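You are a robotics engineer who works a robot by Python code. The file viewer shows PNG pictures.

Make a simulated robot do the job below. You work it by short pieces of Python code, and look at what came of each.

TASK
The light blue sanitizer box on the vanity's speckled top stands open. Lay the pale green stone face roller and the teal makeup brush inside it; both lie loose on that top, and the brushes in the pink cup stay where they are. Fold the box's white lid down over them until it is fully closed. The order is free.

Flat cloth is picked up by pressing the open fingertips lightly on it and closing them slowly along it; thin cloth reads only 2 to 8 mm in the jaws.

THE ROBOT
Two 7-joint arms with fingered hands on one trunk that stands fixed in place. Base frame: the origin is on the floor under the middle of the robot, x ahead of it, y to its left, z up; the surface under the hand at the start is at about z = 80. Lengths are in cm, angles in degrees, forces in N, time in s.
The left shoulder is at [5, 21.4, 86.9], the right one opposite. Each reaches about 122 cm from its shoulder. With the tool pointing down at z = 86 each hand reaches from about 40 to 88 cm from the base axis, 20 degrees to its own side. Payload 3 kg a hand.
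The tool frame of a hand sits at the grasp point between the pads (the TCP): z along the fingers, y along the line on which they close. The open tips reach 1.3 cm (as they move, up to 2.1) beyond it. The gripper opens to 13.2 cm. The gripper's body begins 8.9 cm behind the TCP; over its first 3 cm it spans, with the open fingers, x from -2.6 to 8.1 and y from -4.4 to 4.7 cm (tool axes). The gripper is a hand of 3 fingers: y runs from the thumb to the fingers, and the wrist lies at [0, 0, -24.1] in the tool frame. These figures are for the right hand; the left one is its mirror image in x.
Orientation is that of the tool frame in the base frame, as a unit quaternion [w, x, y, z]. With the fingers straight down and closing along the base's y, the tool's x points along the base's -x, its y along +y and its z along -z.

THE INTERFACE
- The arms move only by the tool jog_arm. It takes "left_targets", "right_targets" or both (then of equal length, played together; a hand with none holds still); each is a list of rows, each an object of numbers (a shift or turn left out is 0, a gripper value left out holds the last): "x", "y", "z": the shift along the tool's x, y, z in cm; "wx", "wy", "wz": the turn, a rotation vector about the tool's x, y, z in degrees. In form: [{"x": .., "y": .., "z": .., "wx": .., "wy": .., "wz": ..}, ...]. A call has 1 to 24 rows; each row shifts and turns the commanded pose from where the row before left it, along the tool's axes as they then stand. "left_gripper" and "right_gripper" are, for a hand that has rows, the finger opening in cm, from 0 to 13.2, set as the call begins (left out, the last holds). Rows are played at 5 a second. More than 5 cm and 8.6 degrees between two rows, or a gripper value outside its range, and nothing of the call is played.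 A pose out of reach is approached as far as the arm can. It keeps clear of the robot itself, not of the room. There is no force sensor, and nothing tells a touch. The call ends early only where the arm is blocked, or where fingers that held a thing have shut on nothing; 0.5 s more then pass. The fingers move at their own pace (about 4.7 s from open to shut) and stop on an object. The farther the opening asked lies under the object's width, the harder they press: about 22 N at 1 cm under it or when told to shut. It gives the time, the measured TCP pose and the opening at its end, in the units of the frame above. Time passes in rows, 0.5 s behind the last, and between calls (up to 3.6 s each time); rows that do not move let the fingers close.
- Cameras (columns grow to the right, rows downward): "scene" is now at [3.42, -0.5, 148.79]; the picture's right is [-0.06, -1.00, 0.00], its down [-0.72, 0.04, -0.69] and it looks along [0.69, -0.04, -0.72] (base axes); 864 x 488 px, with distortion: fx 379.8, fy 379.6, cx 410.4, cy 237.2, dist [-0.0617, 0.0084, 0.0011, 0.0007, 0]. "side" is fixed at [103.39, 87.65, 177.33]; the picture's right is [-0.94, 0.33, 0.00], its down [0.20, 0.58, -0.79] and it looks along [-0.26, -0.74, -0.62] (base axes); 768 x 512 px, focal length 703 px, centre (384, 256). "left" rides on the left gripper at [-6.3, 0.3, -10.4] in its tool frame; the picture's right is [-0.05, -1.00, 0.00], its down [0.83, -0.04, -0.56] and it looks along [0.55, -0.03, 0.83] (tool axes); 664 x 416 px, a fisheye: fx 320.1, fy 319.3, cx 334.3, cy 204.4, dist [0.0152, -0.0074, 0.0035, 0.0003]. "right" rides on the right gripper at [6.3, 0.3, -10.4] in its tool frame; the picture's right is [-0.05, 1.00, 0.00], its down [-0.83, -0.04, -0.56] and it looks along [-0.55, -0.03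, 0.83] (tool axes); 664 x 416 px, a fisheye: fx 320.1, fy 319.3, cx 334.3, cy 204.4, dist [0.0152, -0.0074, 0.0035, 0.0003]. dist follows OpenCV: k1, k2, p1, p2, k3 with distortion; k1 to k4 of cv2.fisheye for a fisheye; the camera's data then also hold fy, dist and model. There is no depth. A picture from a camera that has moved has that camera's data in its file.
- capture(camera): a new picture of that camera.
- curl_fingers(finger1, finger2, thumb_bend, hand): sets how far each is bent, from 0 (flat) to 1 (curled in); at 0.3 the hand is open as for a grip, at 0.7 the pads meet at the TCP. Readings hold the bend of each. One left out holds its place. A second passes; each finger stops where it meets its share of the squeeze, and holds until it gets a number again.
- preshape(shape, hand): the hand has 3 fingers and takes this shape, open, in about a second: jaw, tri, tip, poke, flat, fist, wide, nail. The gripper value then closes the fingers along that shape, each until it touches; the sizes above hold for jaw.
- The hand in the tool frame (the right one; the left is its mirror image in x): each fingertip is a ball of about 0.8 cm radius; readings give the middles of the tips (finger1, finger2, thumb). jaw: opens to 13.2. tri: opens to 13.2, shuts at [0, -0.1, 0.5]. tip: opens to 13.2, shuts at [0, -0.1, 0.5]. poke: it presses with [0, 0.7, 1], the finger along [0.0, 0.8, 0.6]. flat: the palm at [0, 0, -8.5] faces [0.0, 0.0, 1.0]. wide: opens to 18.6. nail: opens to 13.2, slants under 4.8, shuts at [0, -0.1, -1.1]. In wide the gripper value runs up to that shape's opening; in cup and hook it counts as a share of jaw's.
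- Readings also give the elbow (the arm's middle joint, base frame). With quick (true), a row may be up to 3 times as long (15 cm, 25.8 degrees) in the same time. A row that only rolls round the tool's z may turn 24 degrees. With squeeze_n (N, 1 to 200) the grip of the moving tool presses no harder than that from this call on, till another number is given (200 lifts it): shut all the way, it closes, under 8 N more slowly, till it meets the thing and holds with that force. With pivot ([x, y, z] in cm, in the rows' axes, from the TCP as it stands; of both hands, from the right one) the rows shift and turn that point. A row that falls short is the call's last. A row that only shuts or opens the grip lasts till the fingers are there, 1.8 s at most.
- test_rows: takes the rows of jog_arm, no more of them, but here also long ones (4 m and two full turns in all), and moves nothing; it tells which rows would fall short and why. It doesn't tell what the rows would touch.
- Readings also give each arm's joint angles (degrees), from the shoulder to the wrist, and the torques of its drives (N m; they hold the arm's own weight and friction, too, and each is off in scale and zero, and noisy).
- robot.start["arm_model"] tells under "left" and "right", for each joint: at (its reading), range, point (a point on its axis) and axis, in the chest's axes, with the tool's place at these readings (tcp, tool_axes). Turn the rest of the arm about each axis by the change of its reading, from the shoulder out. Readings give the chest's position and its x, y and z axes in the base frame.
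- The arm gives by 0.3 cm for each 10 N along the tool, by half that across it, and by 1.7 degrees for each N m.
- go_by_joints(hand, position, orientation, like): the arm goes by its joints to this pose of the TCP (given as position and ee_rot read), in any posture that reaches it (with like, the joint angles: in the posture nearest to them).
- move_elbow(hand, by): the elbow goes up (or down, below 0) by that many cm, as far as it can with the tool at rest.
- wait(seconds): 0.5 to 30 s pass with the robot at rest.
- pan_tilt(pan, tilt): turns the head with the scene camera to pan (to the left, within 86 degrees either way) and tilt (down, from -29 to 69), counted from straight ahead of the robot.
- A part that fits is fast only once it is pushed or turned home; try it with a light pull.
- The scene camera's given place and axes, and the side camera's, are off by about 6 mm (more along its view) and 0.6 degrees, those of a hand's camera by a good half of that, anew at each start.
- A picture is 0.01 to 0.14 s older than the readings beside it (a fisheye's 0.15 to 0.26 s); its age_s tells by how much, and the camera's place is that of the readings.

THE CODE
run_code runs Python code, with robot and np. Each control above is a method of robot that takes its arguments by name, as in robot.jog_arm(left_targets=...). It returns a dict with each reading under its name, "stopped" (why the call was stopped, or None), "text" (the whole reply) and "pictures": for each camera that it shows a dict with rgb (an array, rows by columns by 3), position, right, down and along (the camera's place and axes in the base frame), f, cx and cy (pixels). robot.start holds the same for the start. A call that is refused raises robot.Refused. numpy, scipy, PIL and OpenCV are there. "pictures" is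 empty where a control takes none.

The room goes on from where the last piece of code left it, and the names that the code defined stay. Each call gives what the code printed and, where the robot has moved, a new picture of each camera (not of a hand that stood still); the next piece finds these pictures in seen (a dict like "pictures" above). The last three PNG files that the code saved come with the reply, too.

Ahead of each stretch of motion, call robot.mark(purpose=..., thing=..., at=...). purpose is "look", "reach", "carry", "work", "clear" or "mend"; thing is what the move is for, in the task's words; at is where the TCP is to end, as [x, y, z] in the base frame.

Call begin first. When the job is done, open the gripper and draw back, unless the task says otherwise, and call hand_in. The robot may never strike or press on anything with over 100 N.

Request:
begin()

```text
The code runs in /workdir/runs/start0.
time_s: 0.0
left_position: [48.4, 22.16, 123.92]
left_ee_rot: [0.001, 0.034, 0.999, 0.0]
left_width: 13.18
left_shape: jaw
left_bend: [0.3, 0.3, 0.3]
left_fingertips: [[-1.18, 7.37, 0.5], [1.26, 7.37, 0.61], [0.03, -7.53, 0.47]]
left_joint angles: [0.4, 3.0, 0.3, 14.5, -0.7, 37.6, 85.4]
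left_joint torques: [-0.64, -12.74, 0.12, -5.1, -0.24, 0.02, 0.03]
left_elbow: [23.4, 21.81, 150.37]
right_position: [37.25, -22.9, 124.47]
right_ee_rot: [0.0, 0.033, 0.999, 0.001]
right_width: 13.18
right_shape: jaw
right_bend: [0.3, 0.3, 0.3]
right_fingertips: [[1.14, 7.33, 0.57], [-1.15, 7.45, 0.53], [0.03, -7.44, 0.44]]
right_joint angles: [2.4, -2.5, 0.1, 19.2, -0.1, 36.9, -88.6]
right_joint torques: [-0.46, -7.11, -0.14, -6.04, 0.09, -0.02, 0.0]
right_elbow: [12.15, -21.74, 151.6]
chest position: [-0.01, 0.01, 95.33]
chest axes: [[1.0, 0.0, 0.0], [0.0, 1.0, 0.0], [0.0, 0.0, 1.0]]
head pan, tilt: [-3.4, 46.4]
at 0 s; pictures: scene, right, left, side
```

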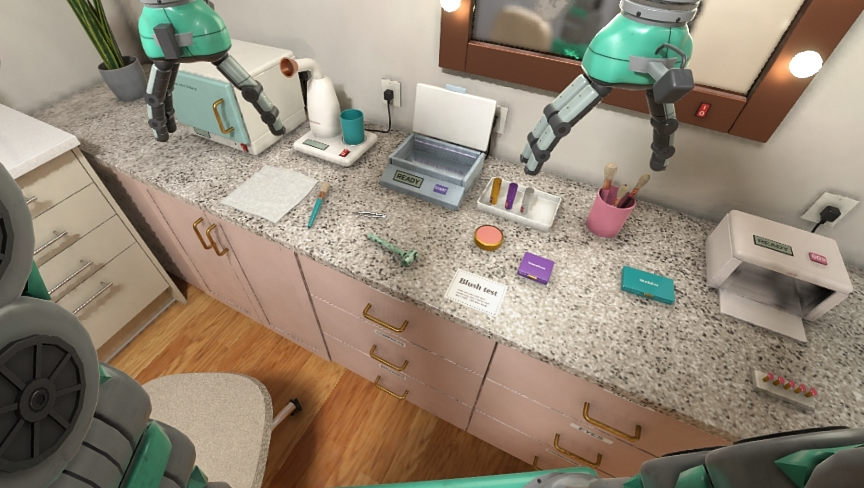

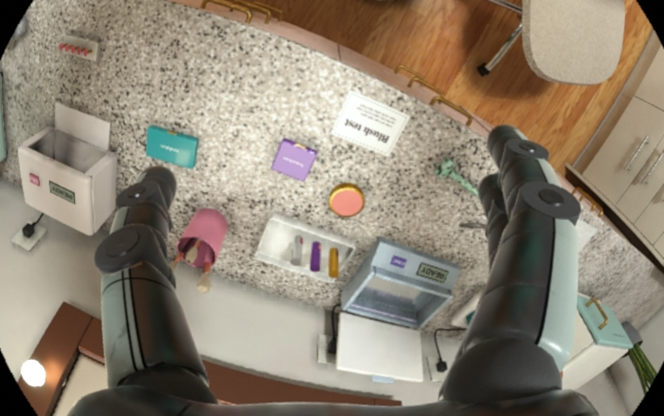

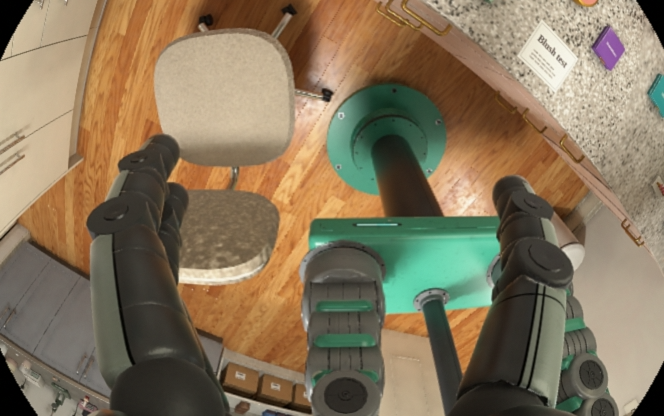

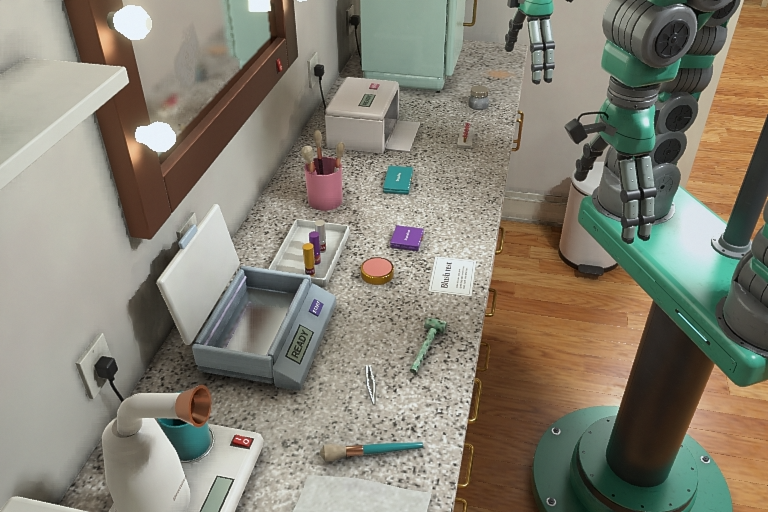

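```python
import cv2, json
from PIL import Image
from scipy.spatial.transform import Rotation as Rot
S=robot.start
print(S.keys())
for k,p in S['pictures'].items():
    print(k,{a:(b if a!='rgb' else b.shape) for a,b in p.items()})
print(json.dumps(S['arm_model'],default=str))
def crop(p,x0,y0,x1,y1,s,name):
    im=p['rgb'][y0:y1,x0:x1]
    im=cv2.resize(im,None,fx=s,fy=s,interpolation=cv2.INTER_CUBIC)
    Image.fromarray(im).save(name)
P0=S['pictures']
crop(P0['scene'],290,70,540,290,4,'a.png')
crop(P0['side'],140,190,470,490,3,'b.png')
crop(P0['right'],310,130,520,400,4,'c.png')
```

```text
dict_keys(['stopped', 'text', 'time_s', 'left_position', 'left_ee_rot', 'left_width', 'left_shape', 'left_bend', 'left_fingertips', 'left_joint angles', 'left_joint torques', 'left_elbow', 'right_position', 'right_ee_rot', 'right_width', 'right_shape', 'right_bend', 'right_fingertips', 'right_joint angles', 'right_joint torques', 'right_elbow', 'chest position', 'chest axes', 'head pan, tilt', 'pictures', 'arm_model'])
scene {'position': array([  3.42,  -0.5 , 148.79]), 'right': array([-0.0599, -0.9982,  0.    ]), 'down': array([-0.7224,  0.0433, -0.6902]), 'along': array([ 0.6889, -0.0413, -0.7237]), 'f': 379.8, 'cx': 410.4, 'cy': 237.2, 'fy': 379.6, 'dist': array([-0.0617,  0.0084,  0.0011,  0.0007,  0.    ]), 'model': 'radial', 'age_s': 0.088, 'rgb': (488, 864, 3)}
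right {'position': array([ 31.01, -22.03, 135.04]), 'right': array([ 0.1201,  0.9927, -0.0014]), 'down': array([ 0.8263, -0.0991,  0.5545]), 'along': array([ 0.5504, -0.0677, -0.8321]), 'f': 320.1, 'cx': 334.3, 'cy': 204.4, 'fy': 319.3, 'dist': array([ 0.0152, -0.0074,  0.0035,  0.0003]), 'model': 'fisheye', 'age_s': 0.213, 'rgb': (416, 664, 3)}
left {'position': array([ 54.87,  22.24, 134.08]), 'right': array([-1.380e-02, -9.999e-01, -3.000e-04]), 'down': array([-0.8309,  0.0113,  0.5563]), 'along': array([-0.5562,  0.0079, -0.831 ]), 'f': 320.1, 'cx': 334.3, 'cy': 204.4, 'fy': 319.3, 'dist': array([ 0.0152, -0.0074,  0.0035,  0.0003]), 'model': 'fisheye', 'age_s': 0.234, 'rgb': (416, 664, 3)}
side {'position': array([103.39,  87.65, 177.33]), 'right': array([-0.9447,  0.3279,  0.    ]), 'down': array([ 0.2025,  0.5834, -0.7866]), 'along': array([-0.2579, -0.7431, -0.6175]), 'f': 703.4, 'cx': 384.0, 'cy': 256.0, 'age_s': 0.101, 'rgb': (512, 768, 3)}
{"left": {"at": [0.36, 3.04, 0.33, 14.53, -0.7, 37.59, 85.42], "range": [[-141.0, 141.0], [-24.0, 37.0], [-36.0, 36.0], [-17.0, 37.0], [-164.0, 164.0], [-39.0, 39.0], [-172.0, 172.0]], "point": [[5.0, 21.37, -8.5], [6.2, 21.38, 15.1], [8.6, 21.44, 30.06], [23.54, 21.85, 55.03], [30.53, 21.94, 57.96], [48.51, 22.17, 52.56], [48.51, 22.17, 46.56]], "axis": [[0.0, 0.0, 1.0], [-0.019, 2.9999, 0.0], [-1.9747, -0.0125, 0.3166], [-0.0326, 3.9996, -0.0452], [-0.9219, -0.0119, -0.3873], [-0.0386, 2.9998, -0.0002], [-0.0002, 0.0001, 1.0]], "slides": [false, false, false, false, false, false, false], "tcp": [48.51, 22.17, 28.42], "tool_axes": [[-0.9978, 0.067, -0.0002], [0.067, 0.9978, 0.0], [0.0002, -0.0001, -1.0]]}, "right": {"at": [2.41, -2.54, 0.06, 19.22, -0.13, 36.91, -88.6], "range": [[-141.0, 141.0], [-24.0, 37.0], [-36.0, 36.0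], [-17.0, 37.0], [-164.0, 164.0], [-39.0, 39.0], [-172.0, 172.0]], "point": [[5.0, -21.38, -8.5], [3.99, -21.33, 15.11], [1.99, -21.26, 30.13], [12.19, -21.74, 56.43], [19.27, -22.04, 59.12], [37.2, -22.81, 53.26], [37.2, -22.81, 47.26]], "axis": [[0.0, 0.0, -1.0], [0.1263, 2.9973, 0.0], [1.9806, -0.0835, 0.265], [0.1673, 3.9965, 0.0085], [0.9344, -0.0399, 0.3539], [0.1279, 2.9973, -0.0001], [-0.0002, 0.0, -1.0]], "slides": [false, false, false, false, false, false, false], "tcp": [37.19, -22.81, 29.13], "tool_axes": [[-0.9978, 0.067, 0.0002], [0.067, 0.9978, 0.0], [-0.0002, 0.0, -1.0]]}}
at 0 s; pictures: a.png, b.png, c.png
```

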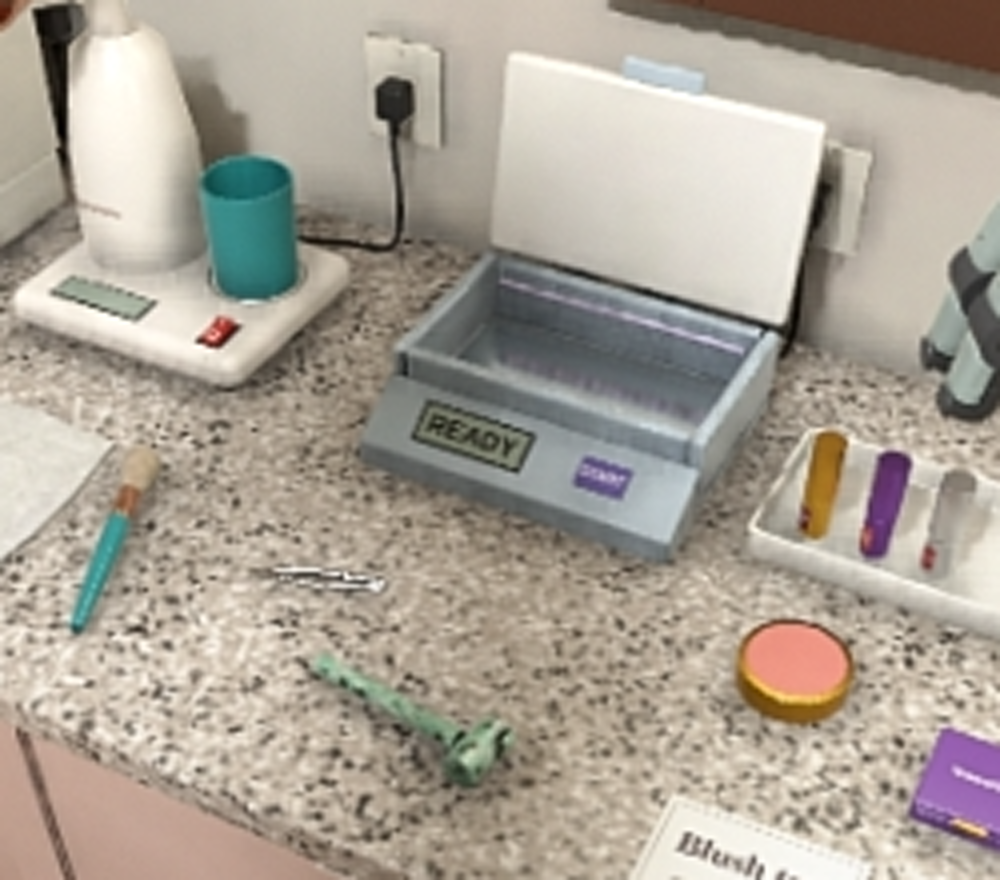

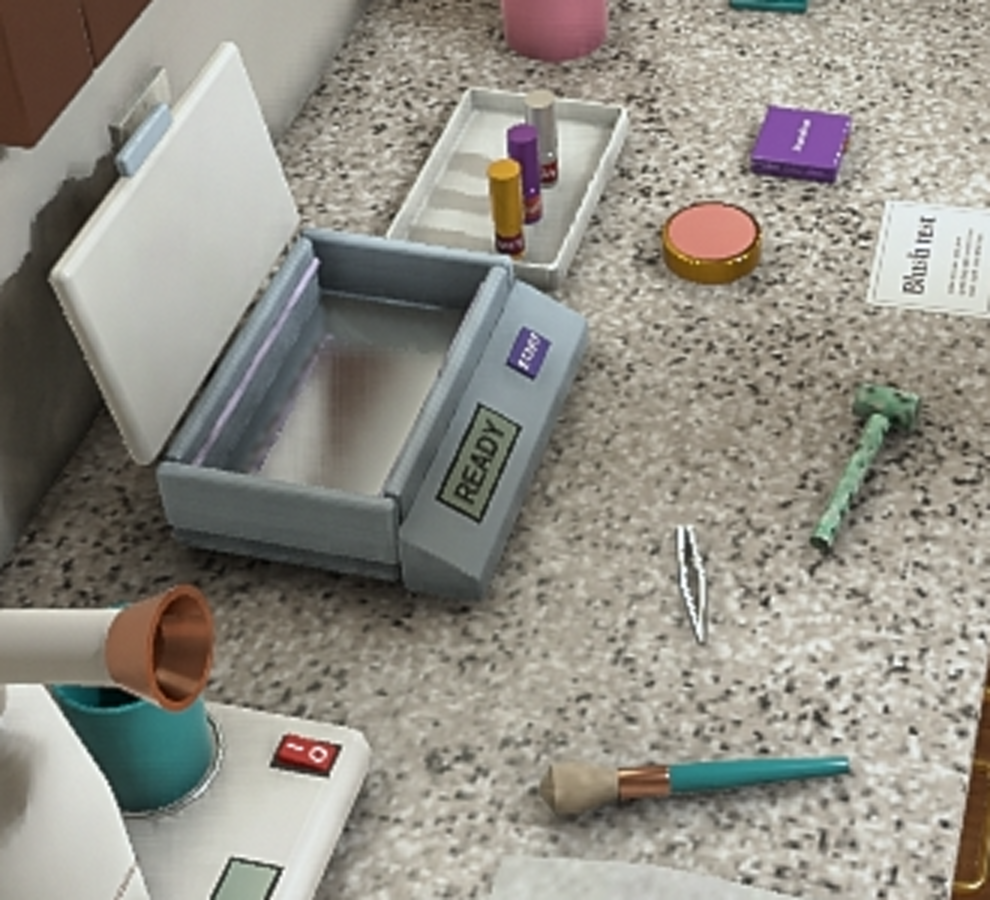

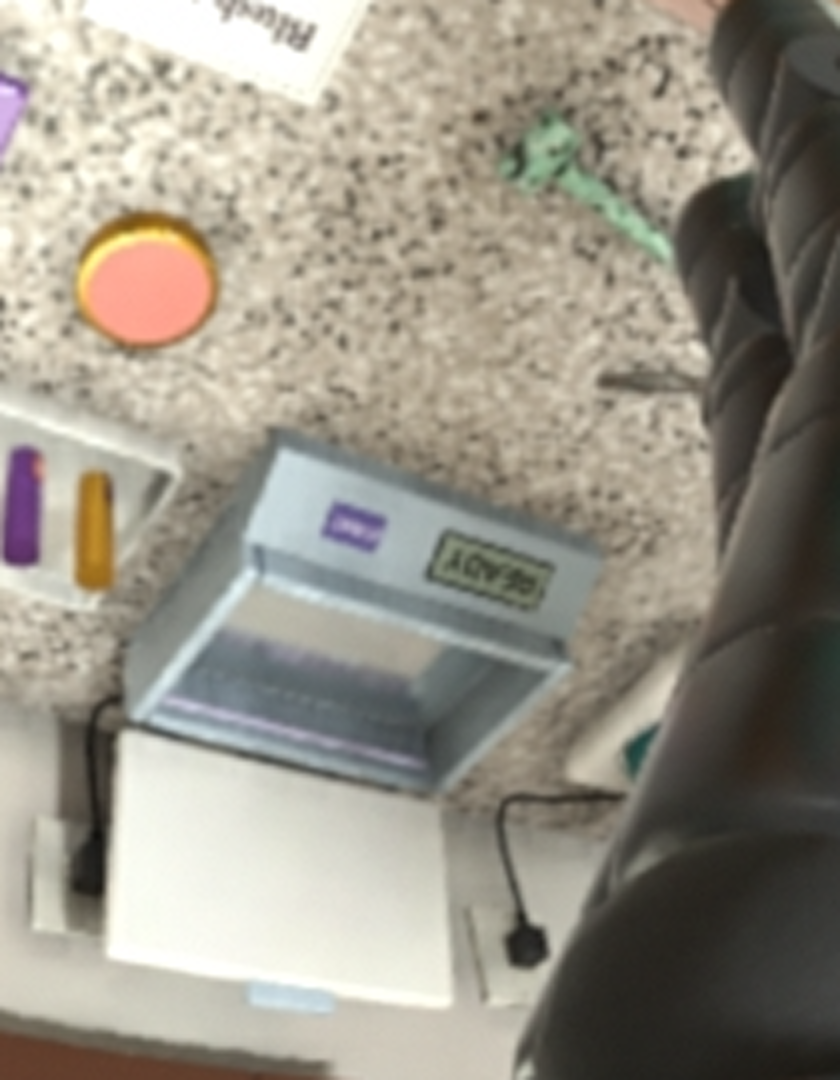

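```python
def ray(p,u,v):
    f=p['f'];fy=p.get('fy',f)
    K=np.array([[f,0,p['cx']],[0,fy,p['cy']],[0,0,1.]])
    pt=np.array([[[u,v]]],float)
    m=p.get('model')
    if m=='fisheye': n=cv2.fisheye.undistortPoints(pt,K,np.array(p['dist'],float))[0,0]
    elif m: n=cv2.undistortPoints(pt,K,np.array(p['dist'],float))[0,0]
    else: n=[(u-p['cx'])/f,(v-p['cy'])/fy]
    d=n[0]*np.array(p['right'])+n[1]*np.array(p['down'])+np.array(p['along'])
    return np.array(p['position'],float),d/np.linalg.norm(d)
def proj(p,X):
    X=np.atleast_2d(np.array(X,float))-p['position']
    c=np.stack([X@p['right'],X@p['down'],X@p['along']],1)
    f=p['f'];fy=p.get('fy',f)
    K=np.array([[f,0,p['cx']],[0,fy,p['cy']],[0,0,1.]])
    m=p.get('model')
    if m=='fisheye': return cv2.fisheye.projectPoints(c[None],np.zeros(3),np.zeros(3),K,np.array(p['dist'],float))[0][0]
    return cv2.projectPoints(c,np.zeros(3),np.zeros(3),K,np.array(p['dist'],float) if m else np.zeros(5))[0][:,0]
def onz(p,u,v,z):
    o,d=ray(p,u,v);return o+d*(z-o[2])/d[2]
def tri(obs):
    A=np.zeros((3,3));b=np.zeros(3);rs=[]
    for p,u,v in obs:
        o,d=ray(p,u,v);M=np.eye(3)-np.outer(d,d);A+=M;b+=M@o;rs.append((o,M))
    X=np.linalg.solve(A,b)
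    return X,[round(float(np.linalg.norm(M@(X-o))),2) for o,M in rs]
np.set_printoptions(precision=2,suppress=True)
def cp(p,x0,y0,s): return lambda u,v:(p,x0+(u+.5)/s-.5,y0+(v+.5)/s-.5)
A=cp(P0['scene'],290,70,4);B=cp(P0['side'],140,190,3);C=cp(P0['right'],310,130,4)
pts={
'rim FL':[A(396,351),B(396,500),C(570,663)],
'rim FR':[A(700,446),B(513,261),C(250,572)],
'rim BL':[A(492,252),B(158,465),C(438,793)],
'rim BR':[A(783,337),B(303,229),C(130,722)],
'lid TL':[A(511,54),B(56,274),C(452,1005)],
'lid TR':[A(826,123),B(234,43),C(106,957)],
'tab':[A(664,68),B(143,138),C(290,1003)],
'start':[A(603,477),B(528,352),C(354,526)],
'ready':[A(473,437),B(478,461),C(490,571)],
'blush':[A(796,658),B(712,229),C(148,291)],
'roller head':[A(480,752),B(886,406),C(540,152)],
'roller end':[A(316,663),B(820,545)],
'brush end':[A(76,630),B(850,764)],
'brush ferr':[A(122,514),B(669,779)],
'brush tip':[A(146,447),B(540,789)],
'card':[A(676,797),B(866,303),C(314,103)],
'tw':[A(384,585),B(685,527),C(600,381)],
}
T={}
for k,o in pts.items():
    T[k],r=tri(o);print(k,T[k],r, tri(o[:2])[0])
```

```text
rim FL [93.61 -0.21 86.85] [0.49, 0.35, 0.49] [93.66  0.08 87.28]
rim FR [ 81.74 -19.74  86.79] [0.29, 0.04, 0.28] [ 81.75 -19.48  87.01]
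rim BL [106.44  -7.76  86.78] [0.46, 0.35, 0.54] [106.46  -7.48  87.24]
rim BR [ 94.34 -27.74  86.66] [0.17, 0.14, 0.16] [ 94.36 -27.62  86.79]
lid TL [109.42  -9.11 101.36] [0.27, 0.41, 0.35] [109.44  -9.   101.62]
lid TR [ 96.76 -29.24 101.64] [0.43, 0.07, 0.41] [ 96.72 -28.82 101.9 ]
tab [103.47 -19.27 102.51] [0.43, 0.12, 0.43] [103.43 -18.92 102.86]
start [ 82.34 -13.63  83.83] [0.41, 0.21, 0.45] [ 82.45 -13.37  84.19]
ready [87.76 -5.21 83.5 ] [0.4, 0.26, 0.41] [87.83 -4.97 83.85]
blush [ 66.2  -23.67  82.32] [0.41, 0.18, 0.46] [ 66.38 -23.4   82.64]
roller head [60.91 -3.88 81.21] [0.23, 0.1, 0.28] [61.04 -3.79 81.38]
roller end [69.32  5.89 80.95] [0.08, 0.08] [69.32  5.89 80.95]
brush end [73.47 21.33 80.66] [0.07, 0.07] [73.47 21.33 80.66]
brush ferr [83.5  19.43 81.55] [0.12, 0.12] [83.5  19.43 81.55]
brush tip [90.31 18.27 82.05] [0.02, 0.02] [90.31 18.27 82.05]
card [ 57.75 -15.    80.13] [0.2, 0.14, 0.3] [ 57.9  -14.95  80.25]
tw [76.49  1.32 80.32] [0.36, 0.16, 0.34] [76.55  1.54 80.62]
at 0 s; pictures: none, as the robot has not moved
```

```python
def avg(cam,n=4):
    ps=[robot.capture(camera=cam)['pictures'][cam] for _ in range(n)]
    p=dict(ps[-1]);p['rgb']=np.mean([q['rgb'].astype(float) for q in ps],0).round().astype(np.uint8);return p
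Pa={c:avg(c) for c in ['scene','side','right']}
crop(Pa['scene'],260,0,560,200,4,'a.png')
crop(Pa['side'],0,50,330,512,2.5,'b.png')
crop(Pa['right'],0,260,480,416,2.5,'c.png')
```

```text
at 0 s; pictures: a.png, b.png, c.png
```

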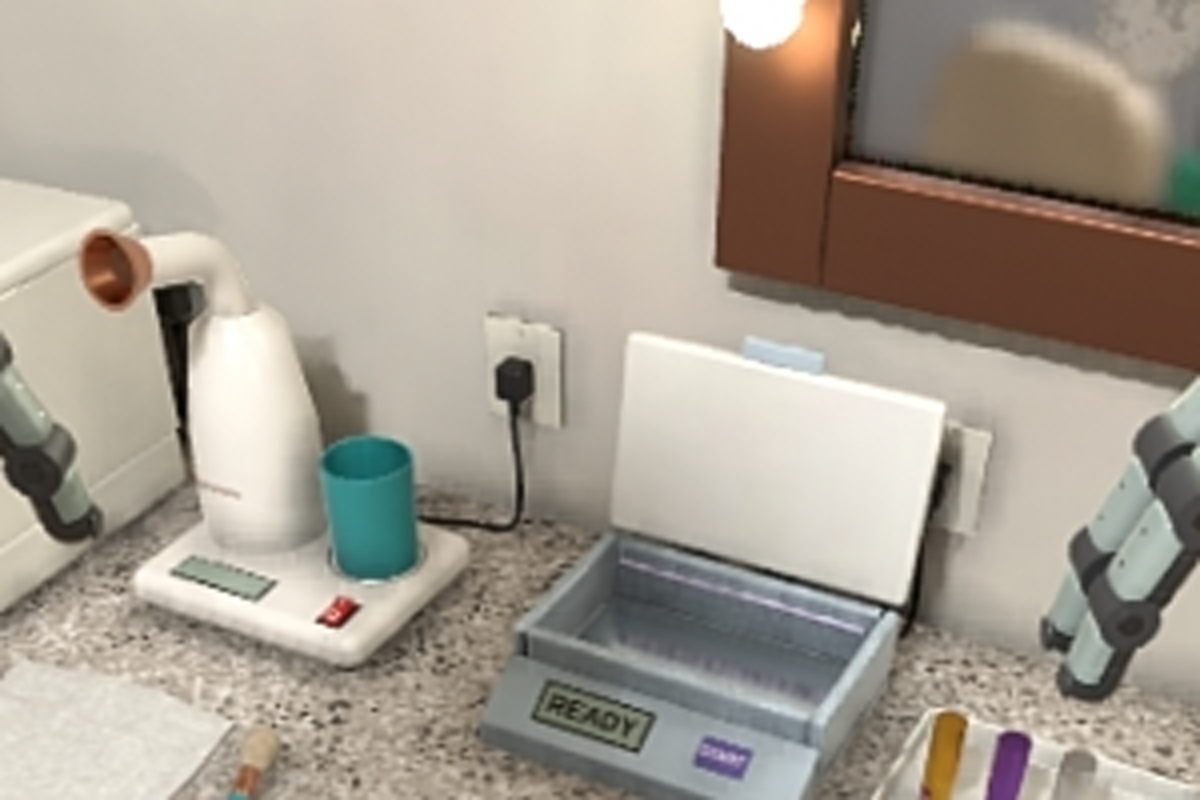

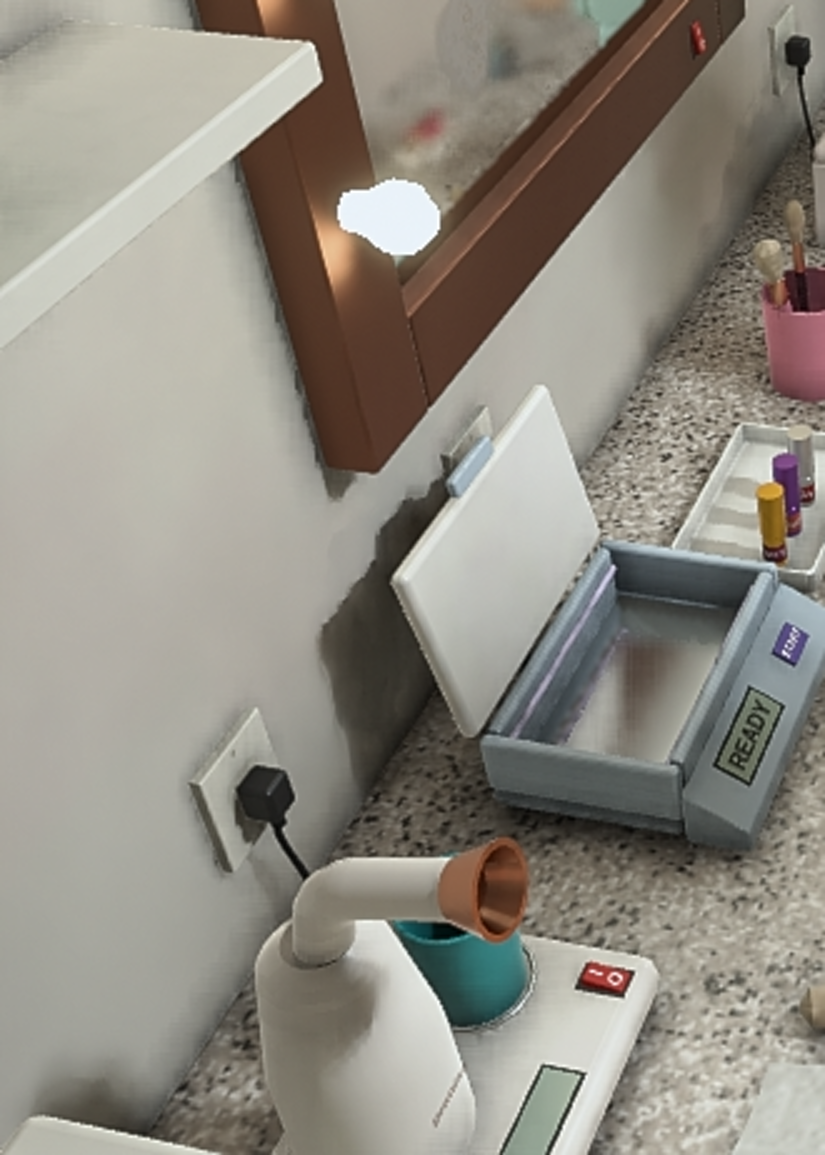

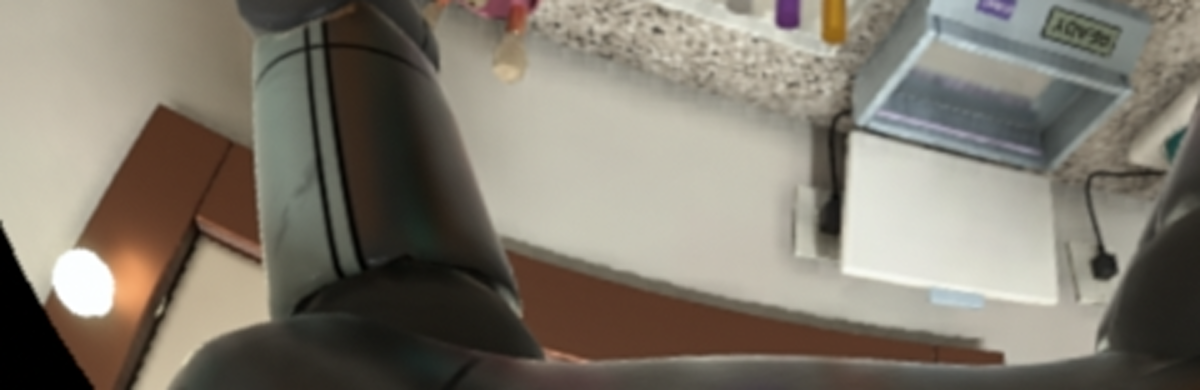

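```python
A=cp(Pa['scene'],260,0,4);B=cp(Pa['side'],0,50,2.5);C=cp(Pa['right'],0,260,2.5)
pts2={'mirror BL':[A(717,264),B(375,472),C(1003,353)],
'mirror seam':[A(822,284),B(429,406),C(936,346)],
'bulb':[A(762,5),B(401,217)],
'outlet TL':[A(485,316),B(198,785)],
'outlet TR':[A(559,327),B(257,709)],
'nozzle':[A(108,270),B(503,890)],
'steamer sw':[A(340,610),B(604,977)],
'steamer top':[A(236,308),B(320,950)],
}
ang=np.radians(58.6)
U=np.array([np.cos(ang),np.sin(ang),0]);D=np.array([np.sin(ang),-np.cos(ang),0]);Z=np.array([0,0,1.])
O=np.mean([T[k] for k in ['rim FL','rim FR','rim BL','rim BR']],0);O[2]=0
def bx(X): X=np.array(X)-O;return np.array([X@U,X@D,X[2]])
def wb(u,d,z): return O+u*U+d*D+z*Z
for k,o in pts2.items():
    T[k],r=tri(o);print(k,T[k],r)
print(O)
for k in T: print(k,bx(T[k]))
def Rq(q): return Rot.from_quat([q[1],q[2],q[3],q[0]]).as_matrix()
def rowto(p0,R0,p1,R1):
    d=R0.T@(np.array(p1)-p0);w=Rot.from_matrix(R0.T@R1).as_rotvec(degrees=True)
    return dict(zip(['x','y','z','wx','wy','wz'],map(float,[*d,*w])))
def ori(xang,pitch,roll):
    # tool x heading xang; pitch: fingers lean toward +x; roll: fingers lean toward tool +y (about horizontal heading axis)
    a=np.radians(xang);x=np.array([np.cos(a),np.sin(a),0]);z=-Z;y=np.cross(z,x)
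    R=np.stack([x,y,z],1)
    return R@Rot.from_euler('x',-roll,degrees=True).as_matrix()@Rot.from_euler('y',pitch,degrees=True).as_matrix()
pr=np.array(S['right_position']);Rr=Rq(S['right_ee_rot'])
print(ori(58.6,16,22))
r=robot.test_rows(right_targets=[rowto(pr,Rr,wb(-2,1,83),ori(58.6,10,10))]);print(r)
```

```text
mirror BL [109.5  -15.1  106.13] [0.32, 0.27, 0.37]
mirror seam [105.23 -21.67 106.31] [0.24, 0.26, 0.37]
bulb [104.28 -16.08 124.09] [0.2, 0.2]
outlet TL [123.11   1.64  97.29] [0.24, 0.24]
outlet TR [119.5   -4.02  97.63] [0.04, 0.04]
nozzle [106.05  26.17 108.63] [0.13, 0.13]
steamer sw [101.85  13.43  84.04] [0.12, 0.12]
steamer top [116.22  20.18 101.25] [0.1, 0.1]
[ 94.03 -13.86   0.  ]
rim FL [11.43 -7.48 86.85]
rim FR [-11.42  -7.43  86.79]
rim BL [11.67  7.41 86.78]
rim BR [-11.68   7.5   86.66]
lid TL [ 12.07  10.66 101.36]
lid TR [-11.71  10.35 101.64]
tab [  0.29  10.87 102.51]
start [ -5.89 -10.1   83.83]
ready [ 4.12 -9.86 83.5 ]
blush [-22.88 -18.64  82.32]
roller head [ -8.74 -33.47  81.21]
roller end [  3.98 -31.38  80.95]
brush end [ 19.32 -35.89  80.66]
brush ferr [ 22.93 -26.34  81.55]
brush tip [ 25.49 -19.92  82.05]
card [-19.88 -30.38  80.13]
tw [  3.81 -22.88  80.32]
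mirror BL [  7.    13.85 106.13]
mirror seam [ -0.83  13.63 106.31]
bulb [  3.44   9.91 124.09]
outlet TL [28.38 16.74 97.29]
outlet TR [21.66 16.61 97.63]
nozzle [ 40.43 -10.59 108.63]
steamer sw [27.37 -7.55 84.04]
steamer top [ 40.62   1.2  101.25]
[[ 0.41  0.79  0.45]
 [ 0.87 -0.48  0.05]
 [ 0.26  0.37 -0.89]]
{'stopped': None, 'text': "right hand would fall short: row 1 (row 1: the arm can't take that pose from this posture; short by 2.2 cm and 4.0 degrees; no clear posture reaches the last pose from here; it does with the tool turned by [13.0, -8.0, 3.0] degrees about the base axes)\nright fingertips at the last pose, as now bent (base frame): [[100.7, -18.9, 84.0], [99.5, -20.9, 83.6], [87.6, -12.3, 81.3]]", 'right hand would fall short': "row 1 (row 1: the arm can't take that pose from this posture; short by 2.2 cm and 4.0 degrees; no clear posture reaches the last pose from here; it does with the tool turned by [13.0, -8.0, 3.0] degrees about the base axes)", 'right fingertips at the last pose, as now bent (base frame)': [[100.7, -18.9, 84.0], [99.5, -20.9, 83.6], [87.6, -12.3, 81.3]], 'pictures': {}}
at 0 s; pictures: scene, side
```

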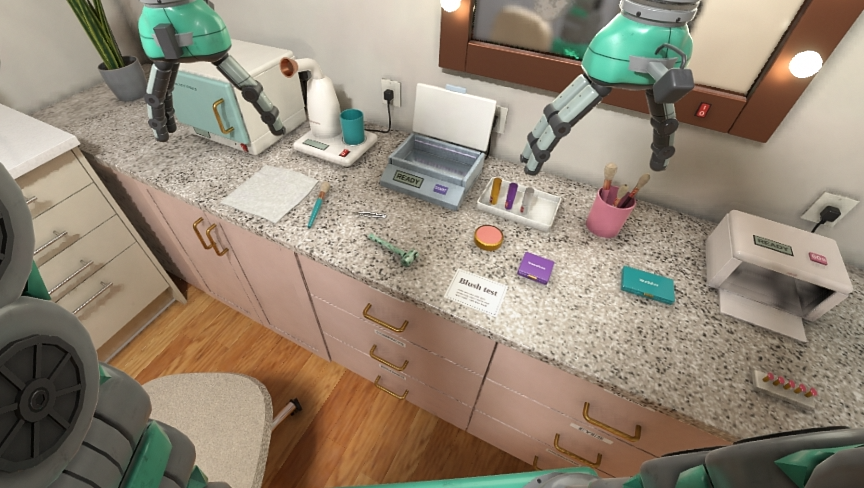

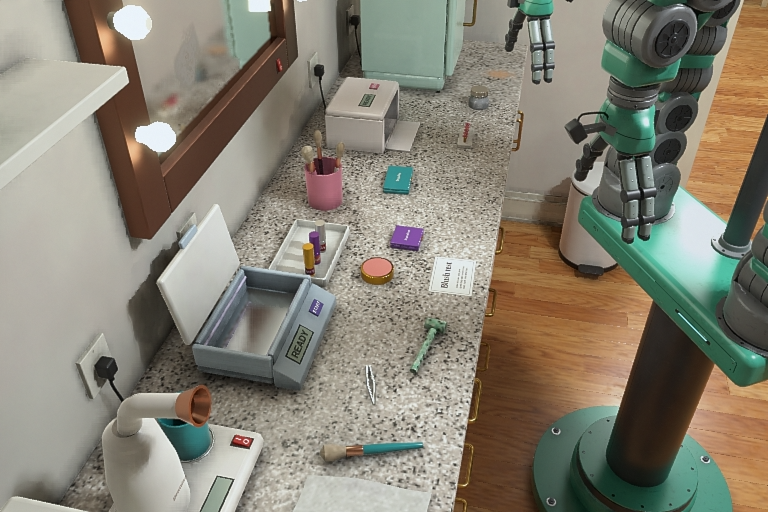

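```python
def test(poses,hand='right',p0=None,R0=None):
    p=pr if p0 is None else p0;R=Rr if R0 is None else R0;rows=[]
    for p1,R1 in poses:
        rows.append(rowto(p,R,p1,R1));p,R=np.array(p1),R1
    r=robot.test_rows(**{hand+'_targets':rows})
    return r.get(hand+' hand would fall short'),r
import time,re
t=time.time()
for (u,d) in [(-3,-1),(-3,2),(0,-2),(0,0),(0,3)]:
  for pitch in [0,8,16,24]:
    for roll in [0,5,10,15,20,25,30,35]:
        f,r=test([(wb(u,d,92),ori(58.6,pitch,roll+8)),(wb(u,d,83),ori(58.6,pitch,roll))])
        if f is None: break
    print(u,d,pitch,roll,f)
print(time.time()-t, r['text'])
```

```text
-3 -1 0 15 None
-3 -1 8 10 None
-3 -1 16 5 None
-3 -1 24 0 None
-3 2 0 25 None
-3 2 8 15 None
-3 2 16 10 None
-3 2 24 10 None
0 -2 0 20 None
0 -2 8 15 None
0 -2 16 10 None
0 -2 24 5 None
0 0 0 25 None
0 0 8 15 None
0 0 16 10 None
0 0 24 5 None
0 3 0 30 None
0 3 8 25 None
0 3 16 20 None
0 3 24 15 None
51.45761227607727 every row is in reach
right fingertips at the last pose, as now bent (base frame): [[103.3, -18.1, 84.9], [102.4, -20.1, 84.0], [90.5, -11.6, 80.7]]
at 0 s; pictures: scene, side
```

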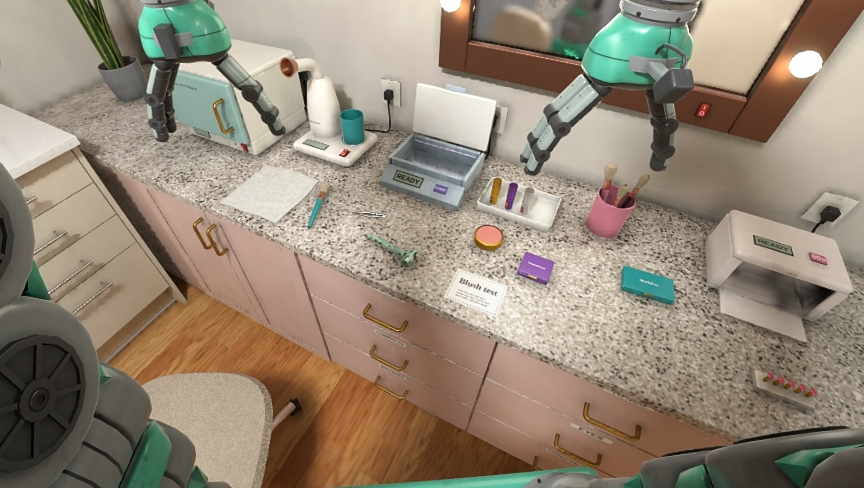

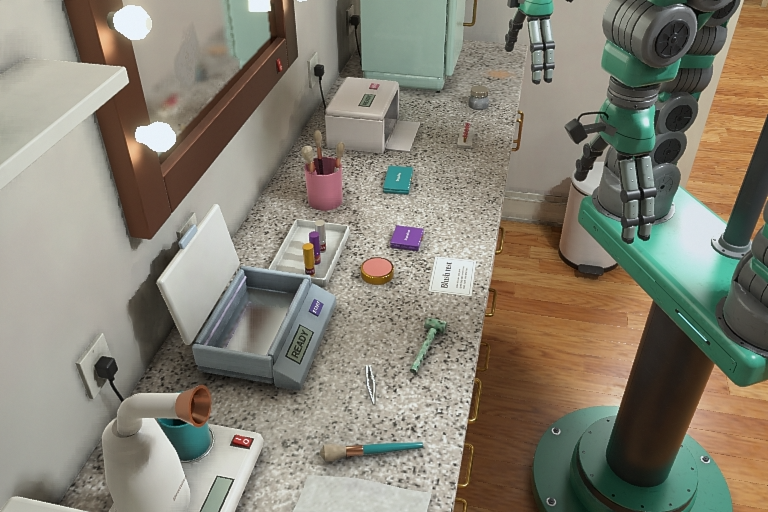

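```python
def oriN(head,pitch,roll):
    # camera on the near side; fingers lean by pitch toward heading, by roll toward the thumb side (heading-90)
    return ori(head+180,-pitch,-roll)
hd=np.array([60.95,-3.85,81.15]);en=np.array([69.3,5.9,80.7])
e=(en-hd)/np.linalg.norm(en-hd);g=hd+4.3*e;g[2]=81.7
Rg=oriN(49.4,10,0)
gb=np.array([82.0,19.7,81.9]);Rb=oriN(-10.3,15,-3)
seq=[(g-9*Rg[:,2],Rg),(g,Rg),(g+[3,-2,11],Rg),(wb(-3,-1.1,92),oriN(58.6,10,12)),(wb(-3,-1.1,83),oriN(58.6,10,9)),(wb(-3,-1.1,92),oriN(58.6,10,12)),
(gb-9*Rb[:,2],Rb),(gb,Rb),(gb-11*Rb[:,2],Rb),(wb(0,1,92),oriN(58.6,15,21)),(wb(0,3,83.5),oriN(58.6,15,20)),(wb(0,0,93),oriN(58.6,15,21))]
f,r=test(seq);print(r['text'])
for pitch,roll in [(15,35),(15,40),(15,45),(10,45),(10,50),(0,55),(0,60),(25,35)]:
    f,r=test([(wb(0,0,93),oriN(58.6,15,21)),(wb(0,9,106),oriN(58.6,pitch,roll)),(wb(0,11,100),oriN(58.6,pitch,roll))]);print(pitch,roll,f)
crop(Pa['scene'],500,0,720,190,5,'a.png')
crop(Pa['side'],540,80,700,260,5,'b.png')
```

```text
every row is in reach
right fingertips at the last pose, as now bent (base frame): [[87.8, -11.3, 89.6], [88.8, -9.2, 90.2], [100.1, -17.5, 95.3]]
15 35 row 2, 3 (row 2: the arm can't take that pose from this posture; short by 8.0 cm and 7.0 degrees; no clear posture reaches the last pose from here; it does with the tool turned by [-6.0, -14.0, -3.0] degrees about the base axes)
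15 40 row 2, 3 (row 2: the arm can't take that pose from this posture; short by 3.2 cm and 4.0 degrees; no clear posture reaches the last pose from here; it does with the tool turned by [-5.0, -14.0, -3.0] degrees about the base axes)
15 45 None
10 45 row 2, 3 (row 2: the arm can't take that pose from this posture; short by 1.2 cm and 2.0 degrees; no clear posture reaches the last pose from here; it does with the tool turned by [-6.0, -14.0, -2.0] degrees about the base axes)
10 50 None
0 55 None
0 60 None
25 35 row 2, 3 (row 2: the arm can't take that pose from this posture; short by 2.8 cm and 3.0 degrees; no clear posture reaches the last pose from here; it does with the tool turned by [-4.0, -14.0, -5.0] degrees about the base axes)
at 0 s; pictures: scene, side, a.png, b.png
```

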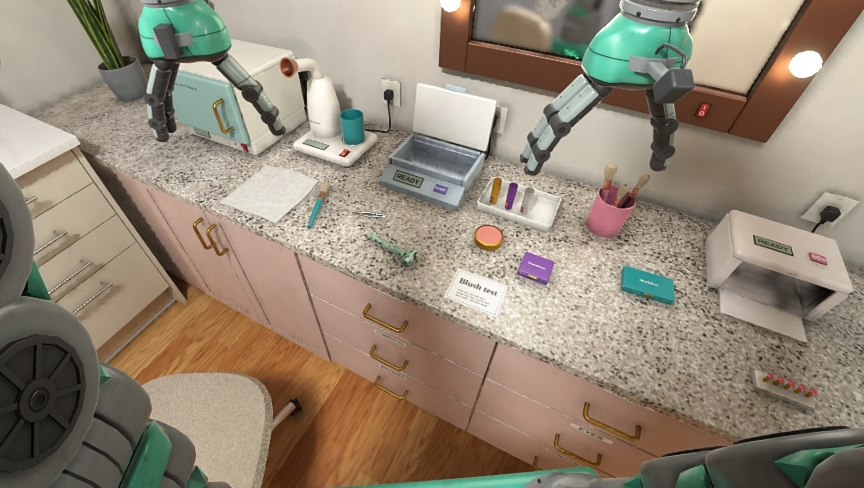

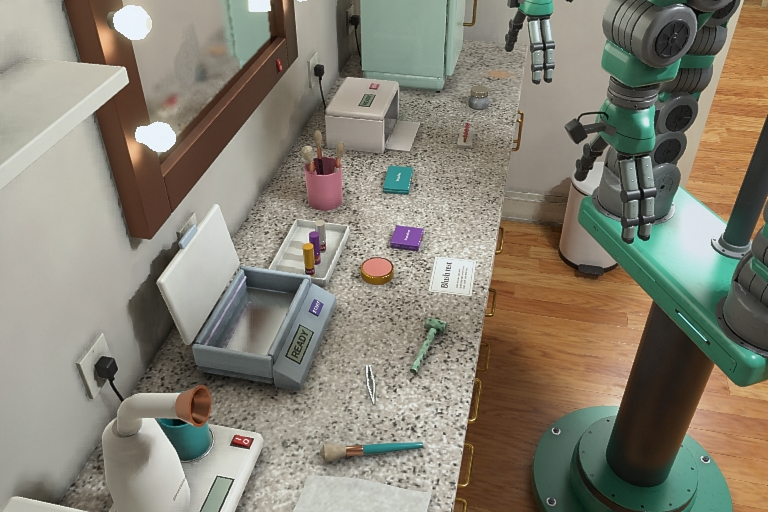

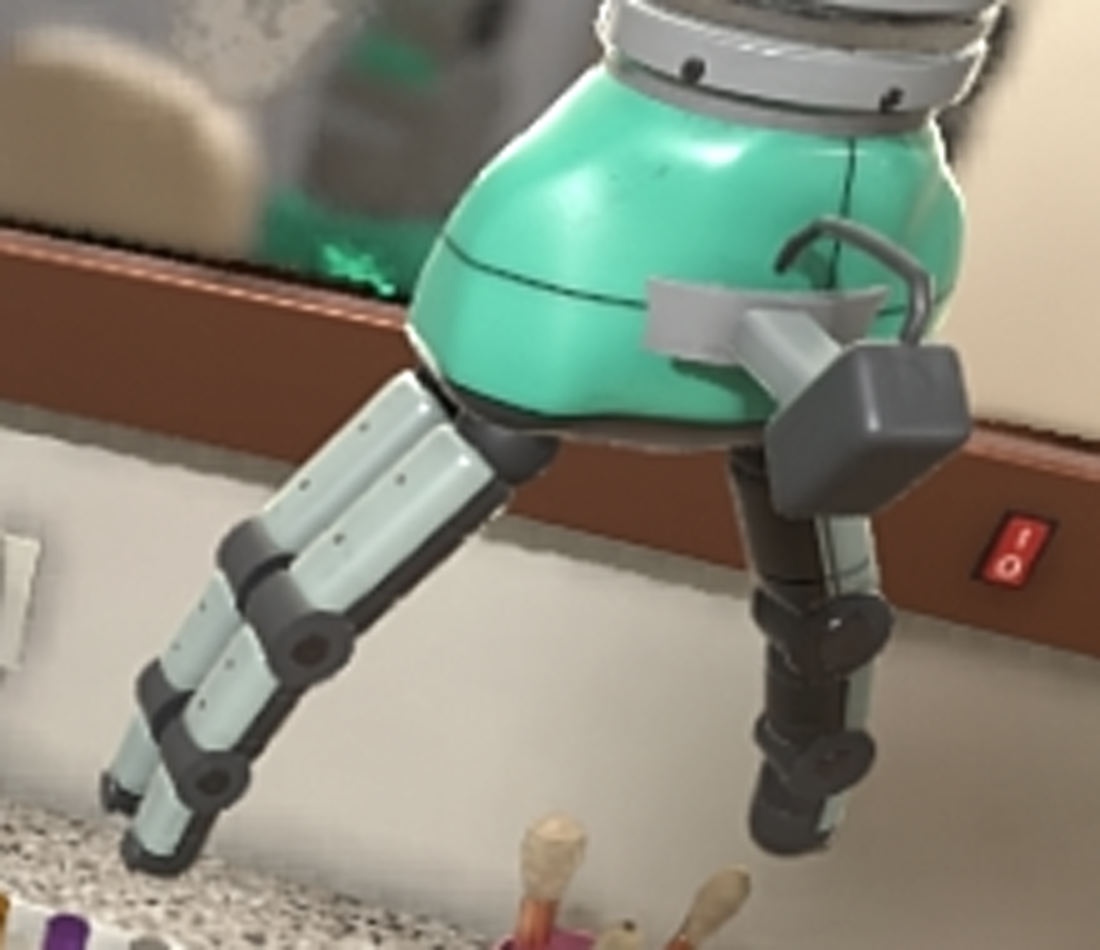

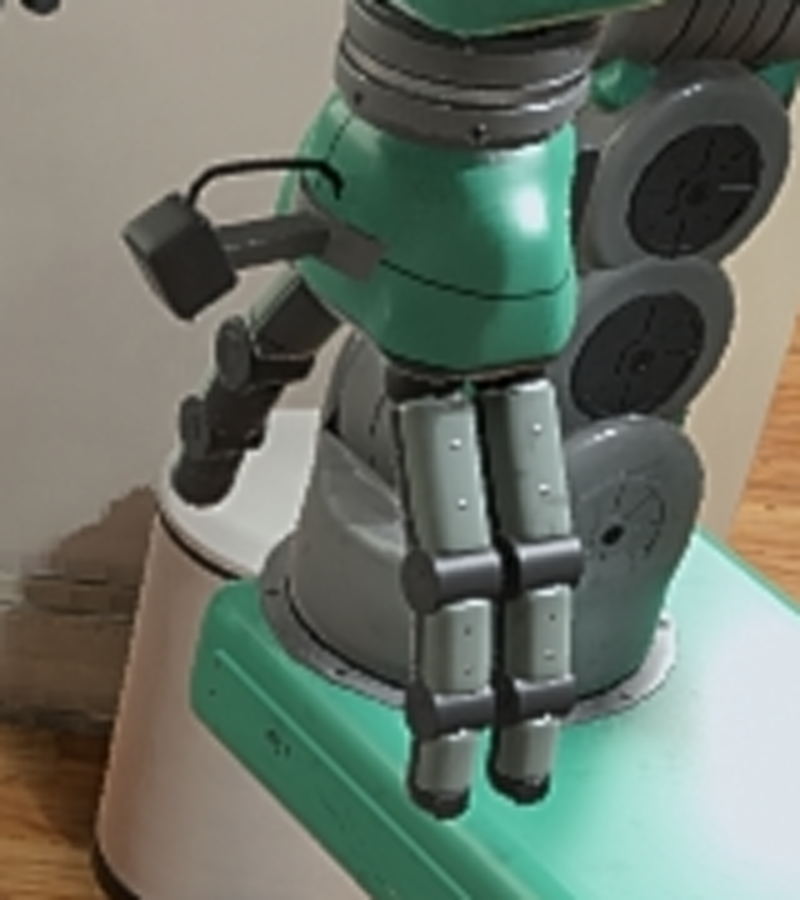

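```python
from scipy.interpolate import PchipInterpolator
cmd=dict(p=pr.copy(),R=Rr.copy());LOG=[]
def plan(way,vmax=4.2,wmax=7.0,nmin=2,ease=0.7):
    ps=np.array([cmd['p']]+[np.array(w[0],float) for w in way]);Rs=[cmd['R']]+[w[1] for w in way]
    rv=np.array([Rot.from_matrix(Rs[0].T@R).as_rotvec() for R in Rs])
    seg=[max(np.linalg.norm(ps[i+1]-ps[i])/vmax,np.degrees(Rot.from_matrix(Rs[i].T@Rs[i+1]).magnitude())/wmax,1e-3) for i in range(len(way))]
    s=np.r_[0,np.cumsum(seg)];fp=PchipInterpolator(s,ps);fr=PchipInterpolator(s,rv)
    ss=np.linspace(0,s[-1],400);PP=fp(ss);RR=Rot.from_rotvec(fr(ss))
    c=np.r_[0,np.cumsum(np.maximum(np.linalg.norm(np.diff(PP,axis=0),axis=1)/vmax,np.degrees((RR[:-1].inv()*RR[1:]).magnitude())/wmax)+1e-9)]
    n=nmin
    while True:
        w=np.array([min(1,ease*(i+.7),ease*(n-1-i+.7)) for i in range(n)])
        if w.sum()>=c[-1]:break
        n+=1
    sk=np.interp(np.cumsum(w)/w.sum()*c[-1],c,ss)
    return [(fp(x),Rs[0]@Rot.from_rotvec(fr(x)).as_matrix()) for x in sk]
def rows_of(poses):
    p,R=cmd['p'],cmd['R'];rows=[]
    for p1,R1 in poses: rows.append(rowto(p,R,p1,R1));p,R=np.array(p1),R1
    return rows
def rep(r):
    p=np.array(r['right_position']);R=Rq(r['right_ee_rot'])
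    print('t',r['time_s'],'stopped',r['stopped'],'p',p,'box',bx(p),'err',p-cmd['p'],'rot err',Rot.from_matrix(cmd['R'].T@R).as_rotvec(degrees=True),'w',r['right_width'])
    print(' tips tool',r['right_fingertips'],'bend',r['right_bend']);print(' tips base',[p+R@np.array(t) for t in r['right_fingertips']]);print(' tips box',[bx(p+R@np.array(t)) for t in r['right_fingertips']])
    print(' q',r['right_joint angles'],'tau',r['right_joint torques'],'elbow',r['right_elbow'])
def play(poses,grip=None,**kw):
    rows=rows_of(poses)
    t=robot.test_rows(right_targets=rows)
    if t.get('right hand would fall short'): print('NOT PLAYED',t['text']);return None
    if grip is not None: kw['right_gripper']=grip
    r=robot.jog_arm(right_targets=rows,**kw)
    cmd['p'],cmd['R']=np.array(poses[-1][0],float),poses[-1][1]
    LOG.append((dict(cmd),r));print(len(rows),'rows');rep(r);return r
h=g-8*Rg[:,2]
robot.mark(purpose='reach',thing='pale green stone face roller',at=g.tolist())
r=play(plan([(h-9*Rg[:,2]+[-3,-2,0],oriN(42,9,0)),(h,Rg)],vmax=3.4),grip=3.4)
```

```text
16 rows
t 3.7 stopped None p [62.84 -1.63 89.54] box [ -5.81 -32.99  89.54] err [-0.    0.01 -0.04] rot err [0.09 0.19 0.02] w 3.33
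 tips tool [[1.2, 2.48, 0.51], [-1.2, 2.35, 0.54], [-0.02, -2.6, 0.48]] bend [0.6, 0.6, 0.6]
 tips base [array([60.25, -0.85, 88.83]), array([61.89,  0.87, 89.21]), array([64.88, -3.25, 89.07])]
 tips box [array([ -6.5 , -35.62,  88.83]), array([ -4.18, -35.11,  89.21]), array([ -6.13, -30.41,  89.07])]
 q [-20.6, 10.9, 4.9, 22.5, -3.6, 16.3, -122.6] tau [-0.2, -18.5, -1.24, -7.67, 0.1, 0.2, -0.01] elbow [41.74, -12.64, 133.22]
at 4 s; pictures: scene, right, side
```

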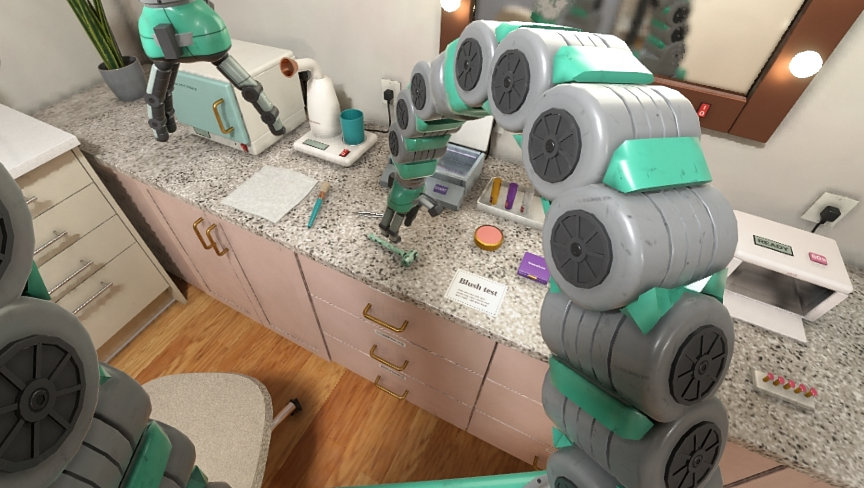

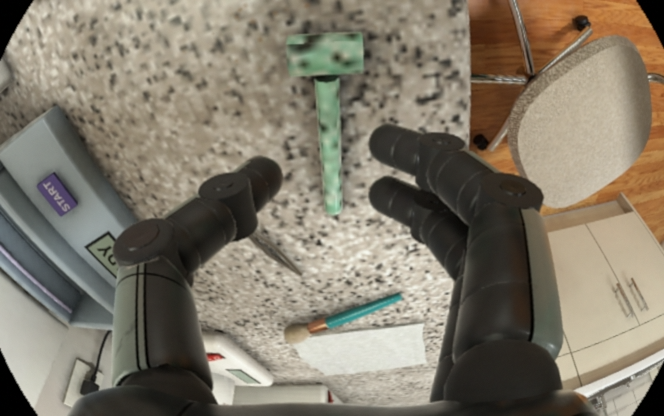

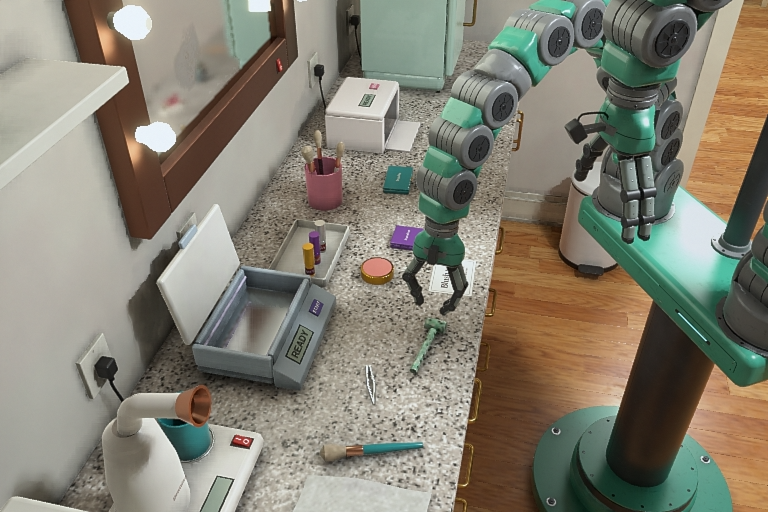

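```python
P1={c:avg(c) for c in ['scene','side','right']};r1=r
def tipsb(r):
    p=np.array(r['right_position']);R=Rq(r['right_ee_rot']);return [p+R@np.array(t) for t in r['right_fingertips']]
def cropm(p,x0,y0,x1,y1,s,name,pts=[],rad=None,lines=[]):
    im=cv2.resize(p['rgb'][y0:y1,x0:x1],None,fx=s,fy=s,interpolation=cv2.INTER_CUBIC).copy()
    f=lambda X:tuple(int(round(v)) for v in (proj(p,X)[0]-[x0,y0]+.5)*s-.5)
    for X in pts:
        cv2.circle(im,f(X),2,(255,0,0),-1)
        if rad: cv2.circle(im,f(X),int(rad*p['f']*s/np.linalg.norm(X-p['position'])),(255,255,0),1)
    for a,b in lines:
        q=[f(np.array(a)+(np.array(b)-a)*t) for t in np.linspace(0,1,12)]
        for i in range(11): cv2.line(im,q[i],q[i+1],(255,0,0),1)
    Image.fromarray(im).save(name)
cropm(P1['side'],380,220,490,390,6,'a.png',tipsb(r),.8)
cropm(P1['right'],220,10,460,240,4,'b.png',tipsb(r)+[hd,en],.8)
cropm(P1['scene'],350,170,450,280,8,'c.png',tipsb(r),.8)
```

```text
at 4 s; pictures: a.png, b.png, c.png
```

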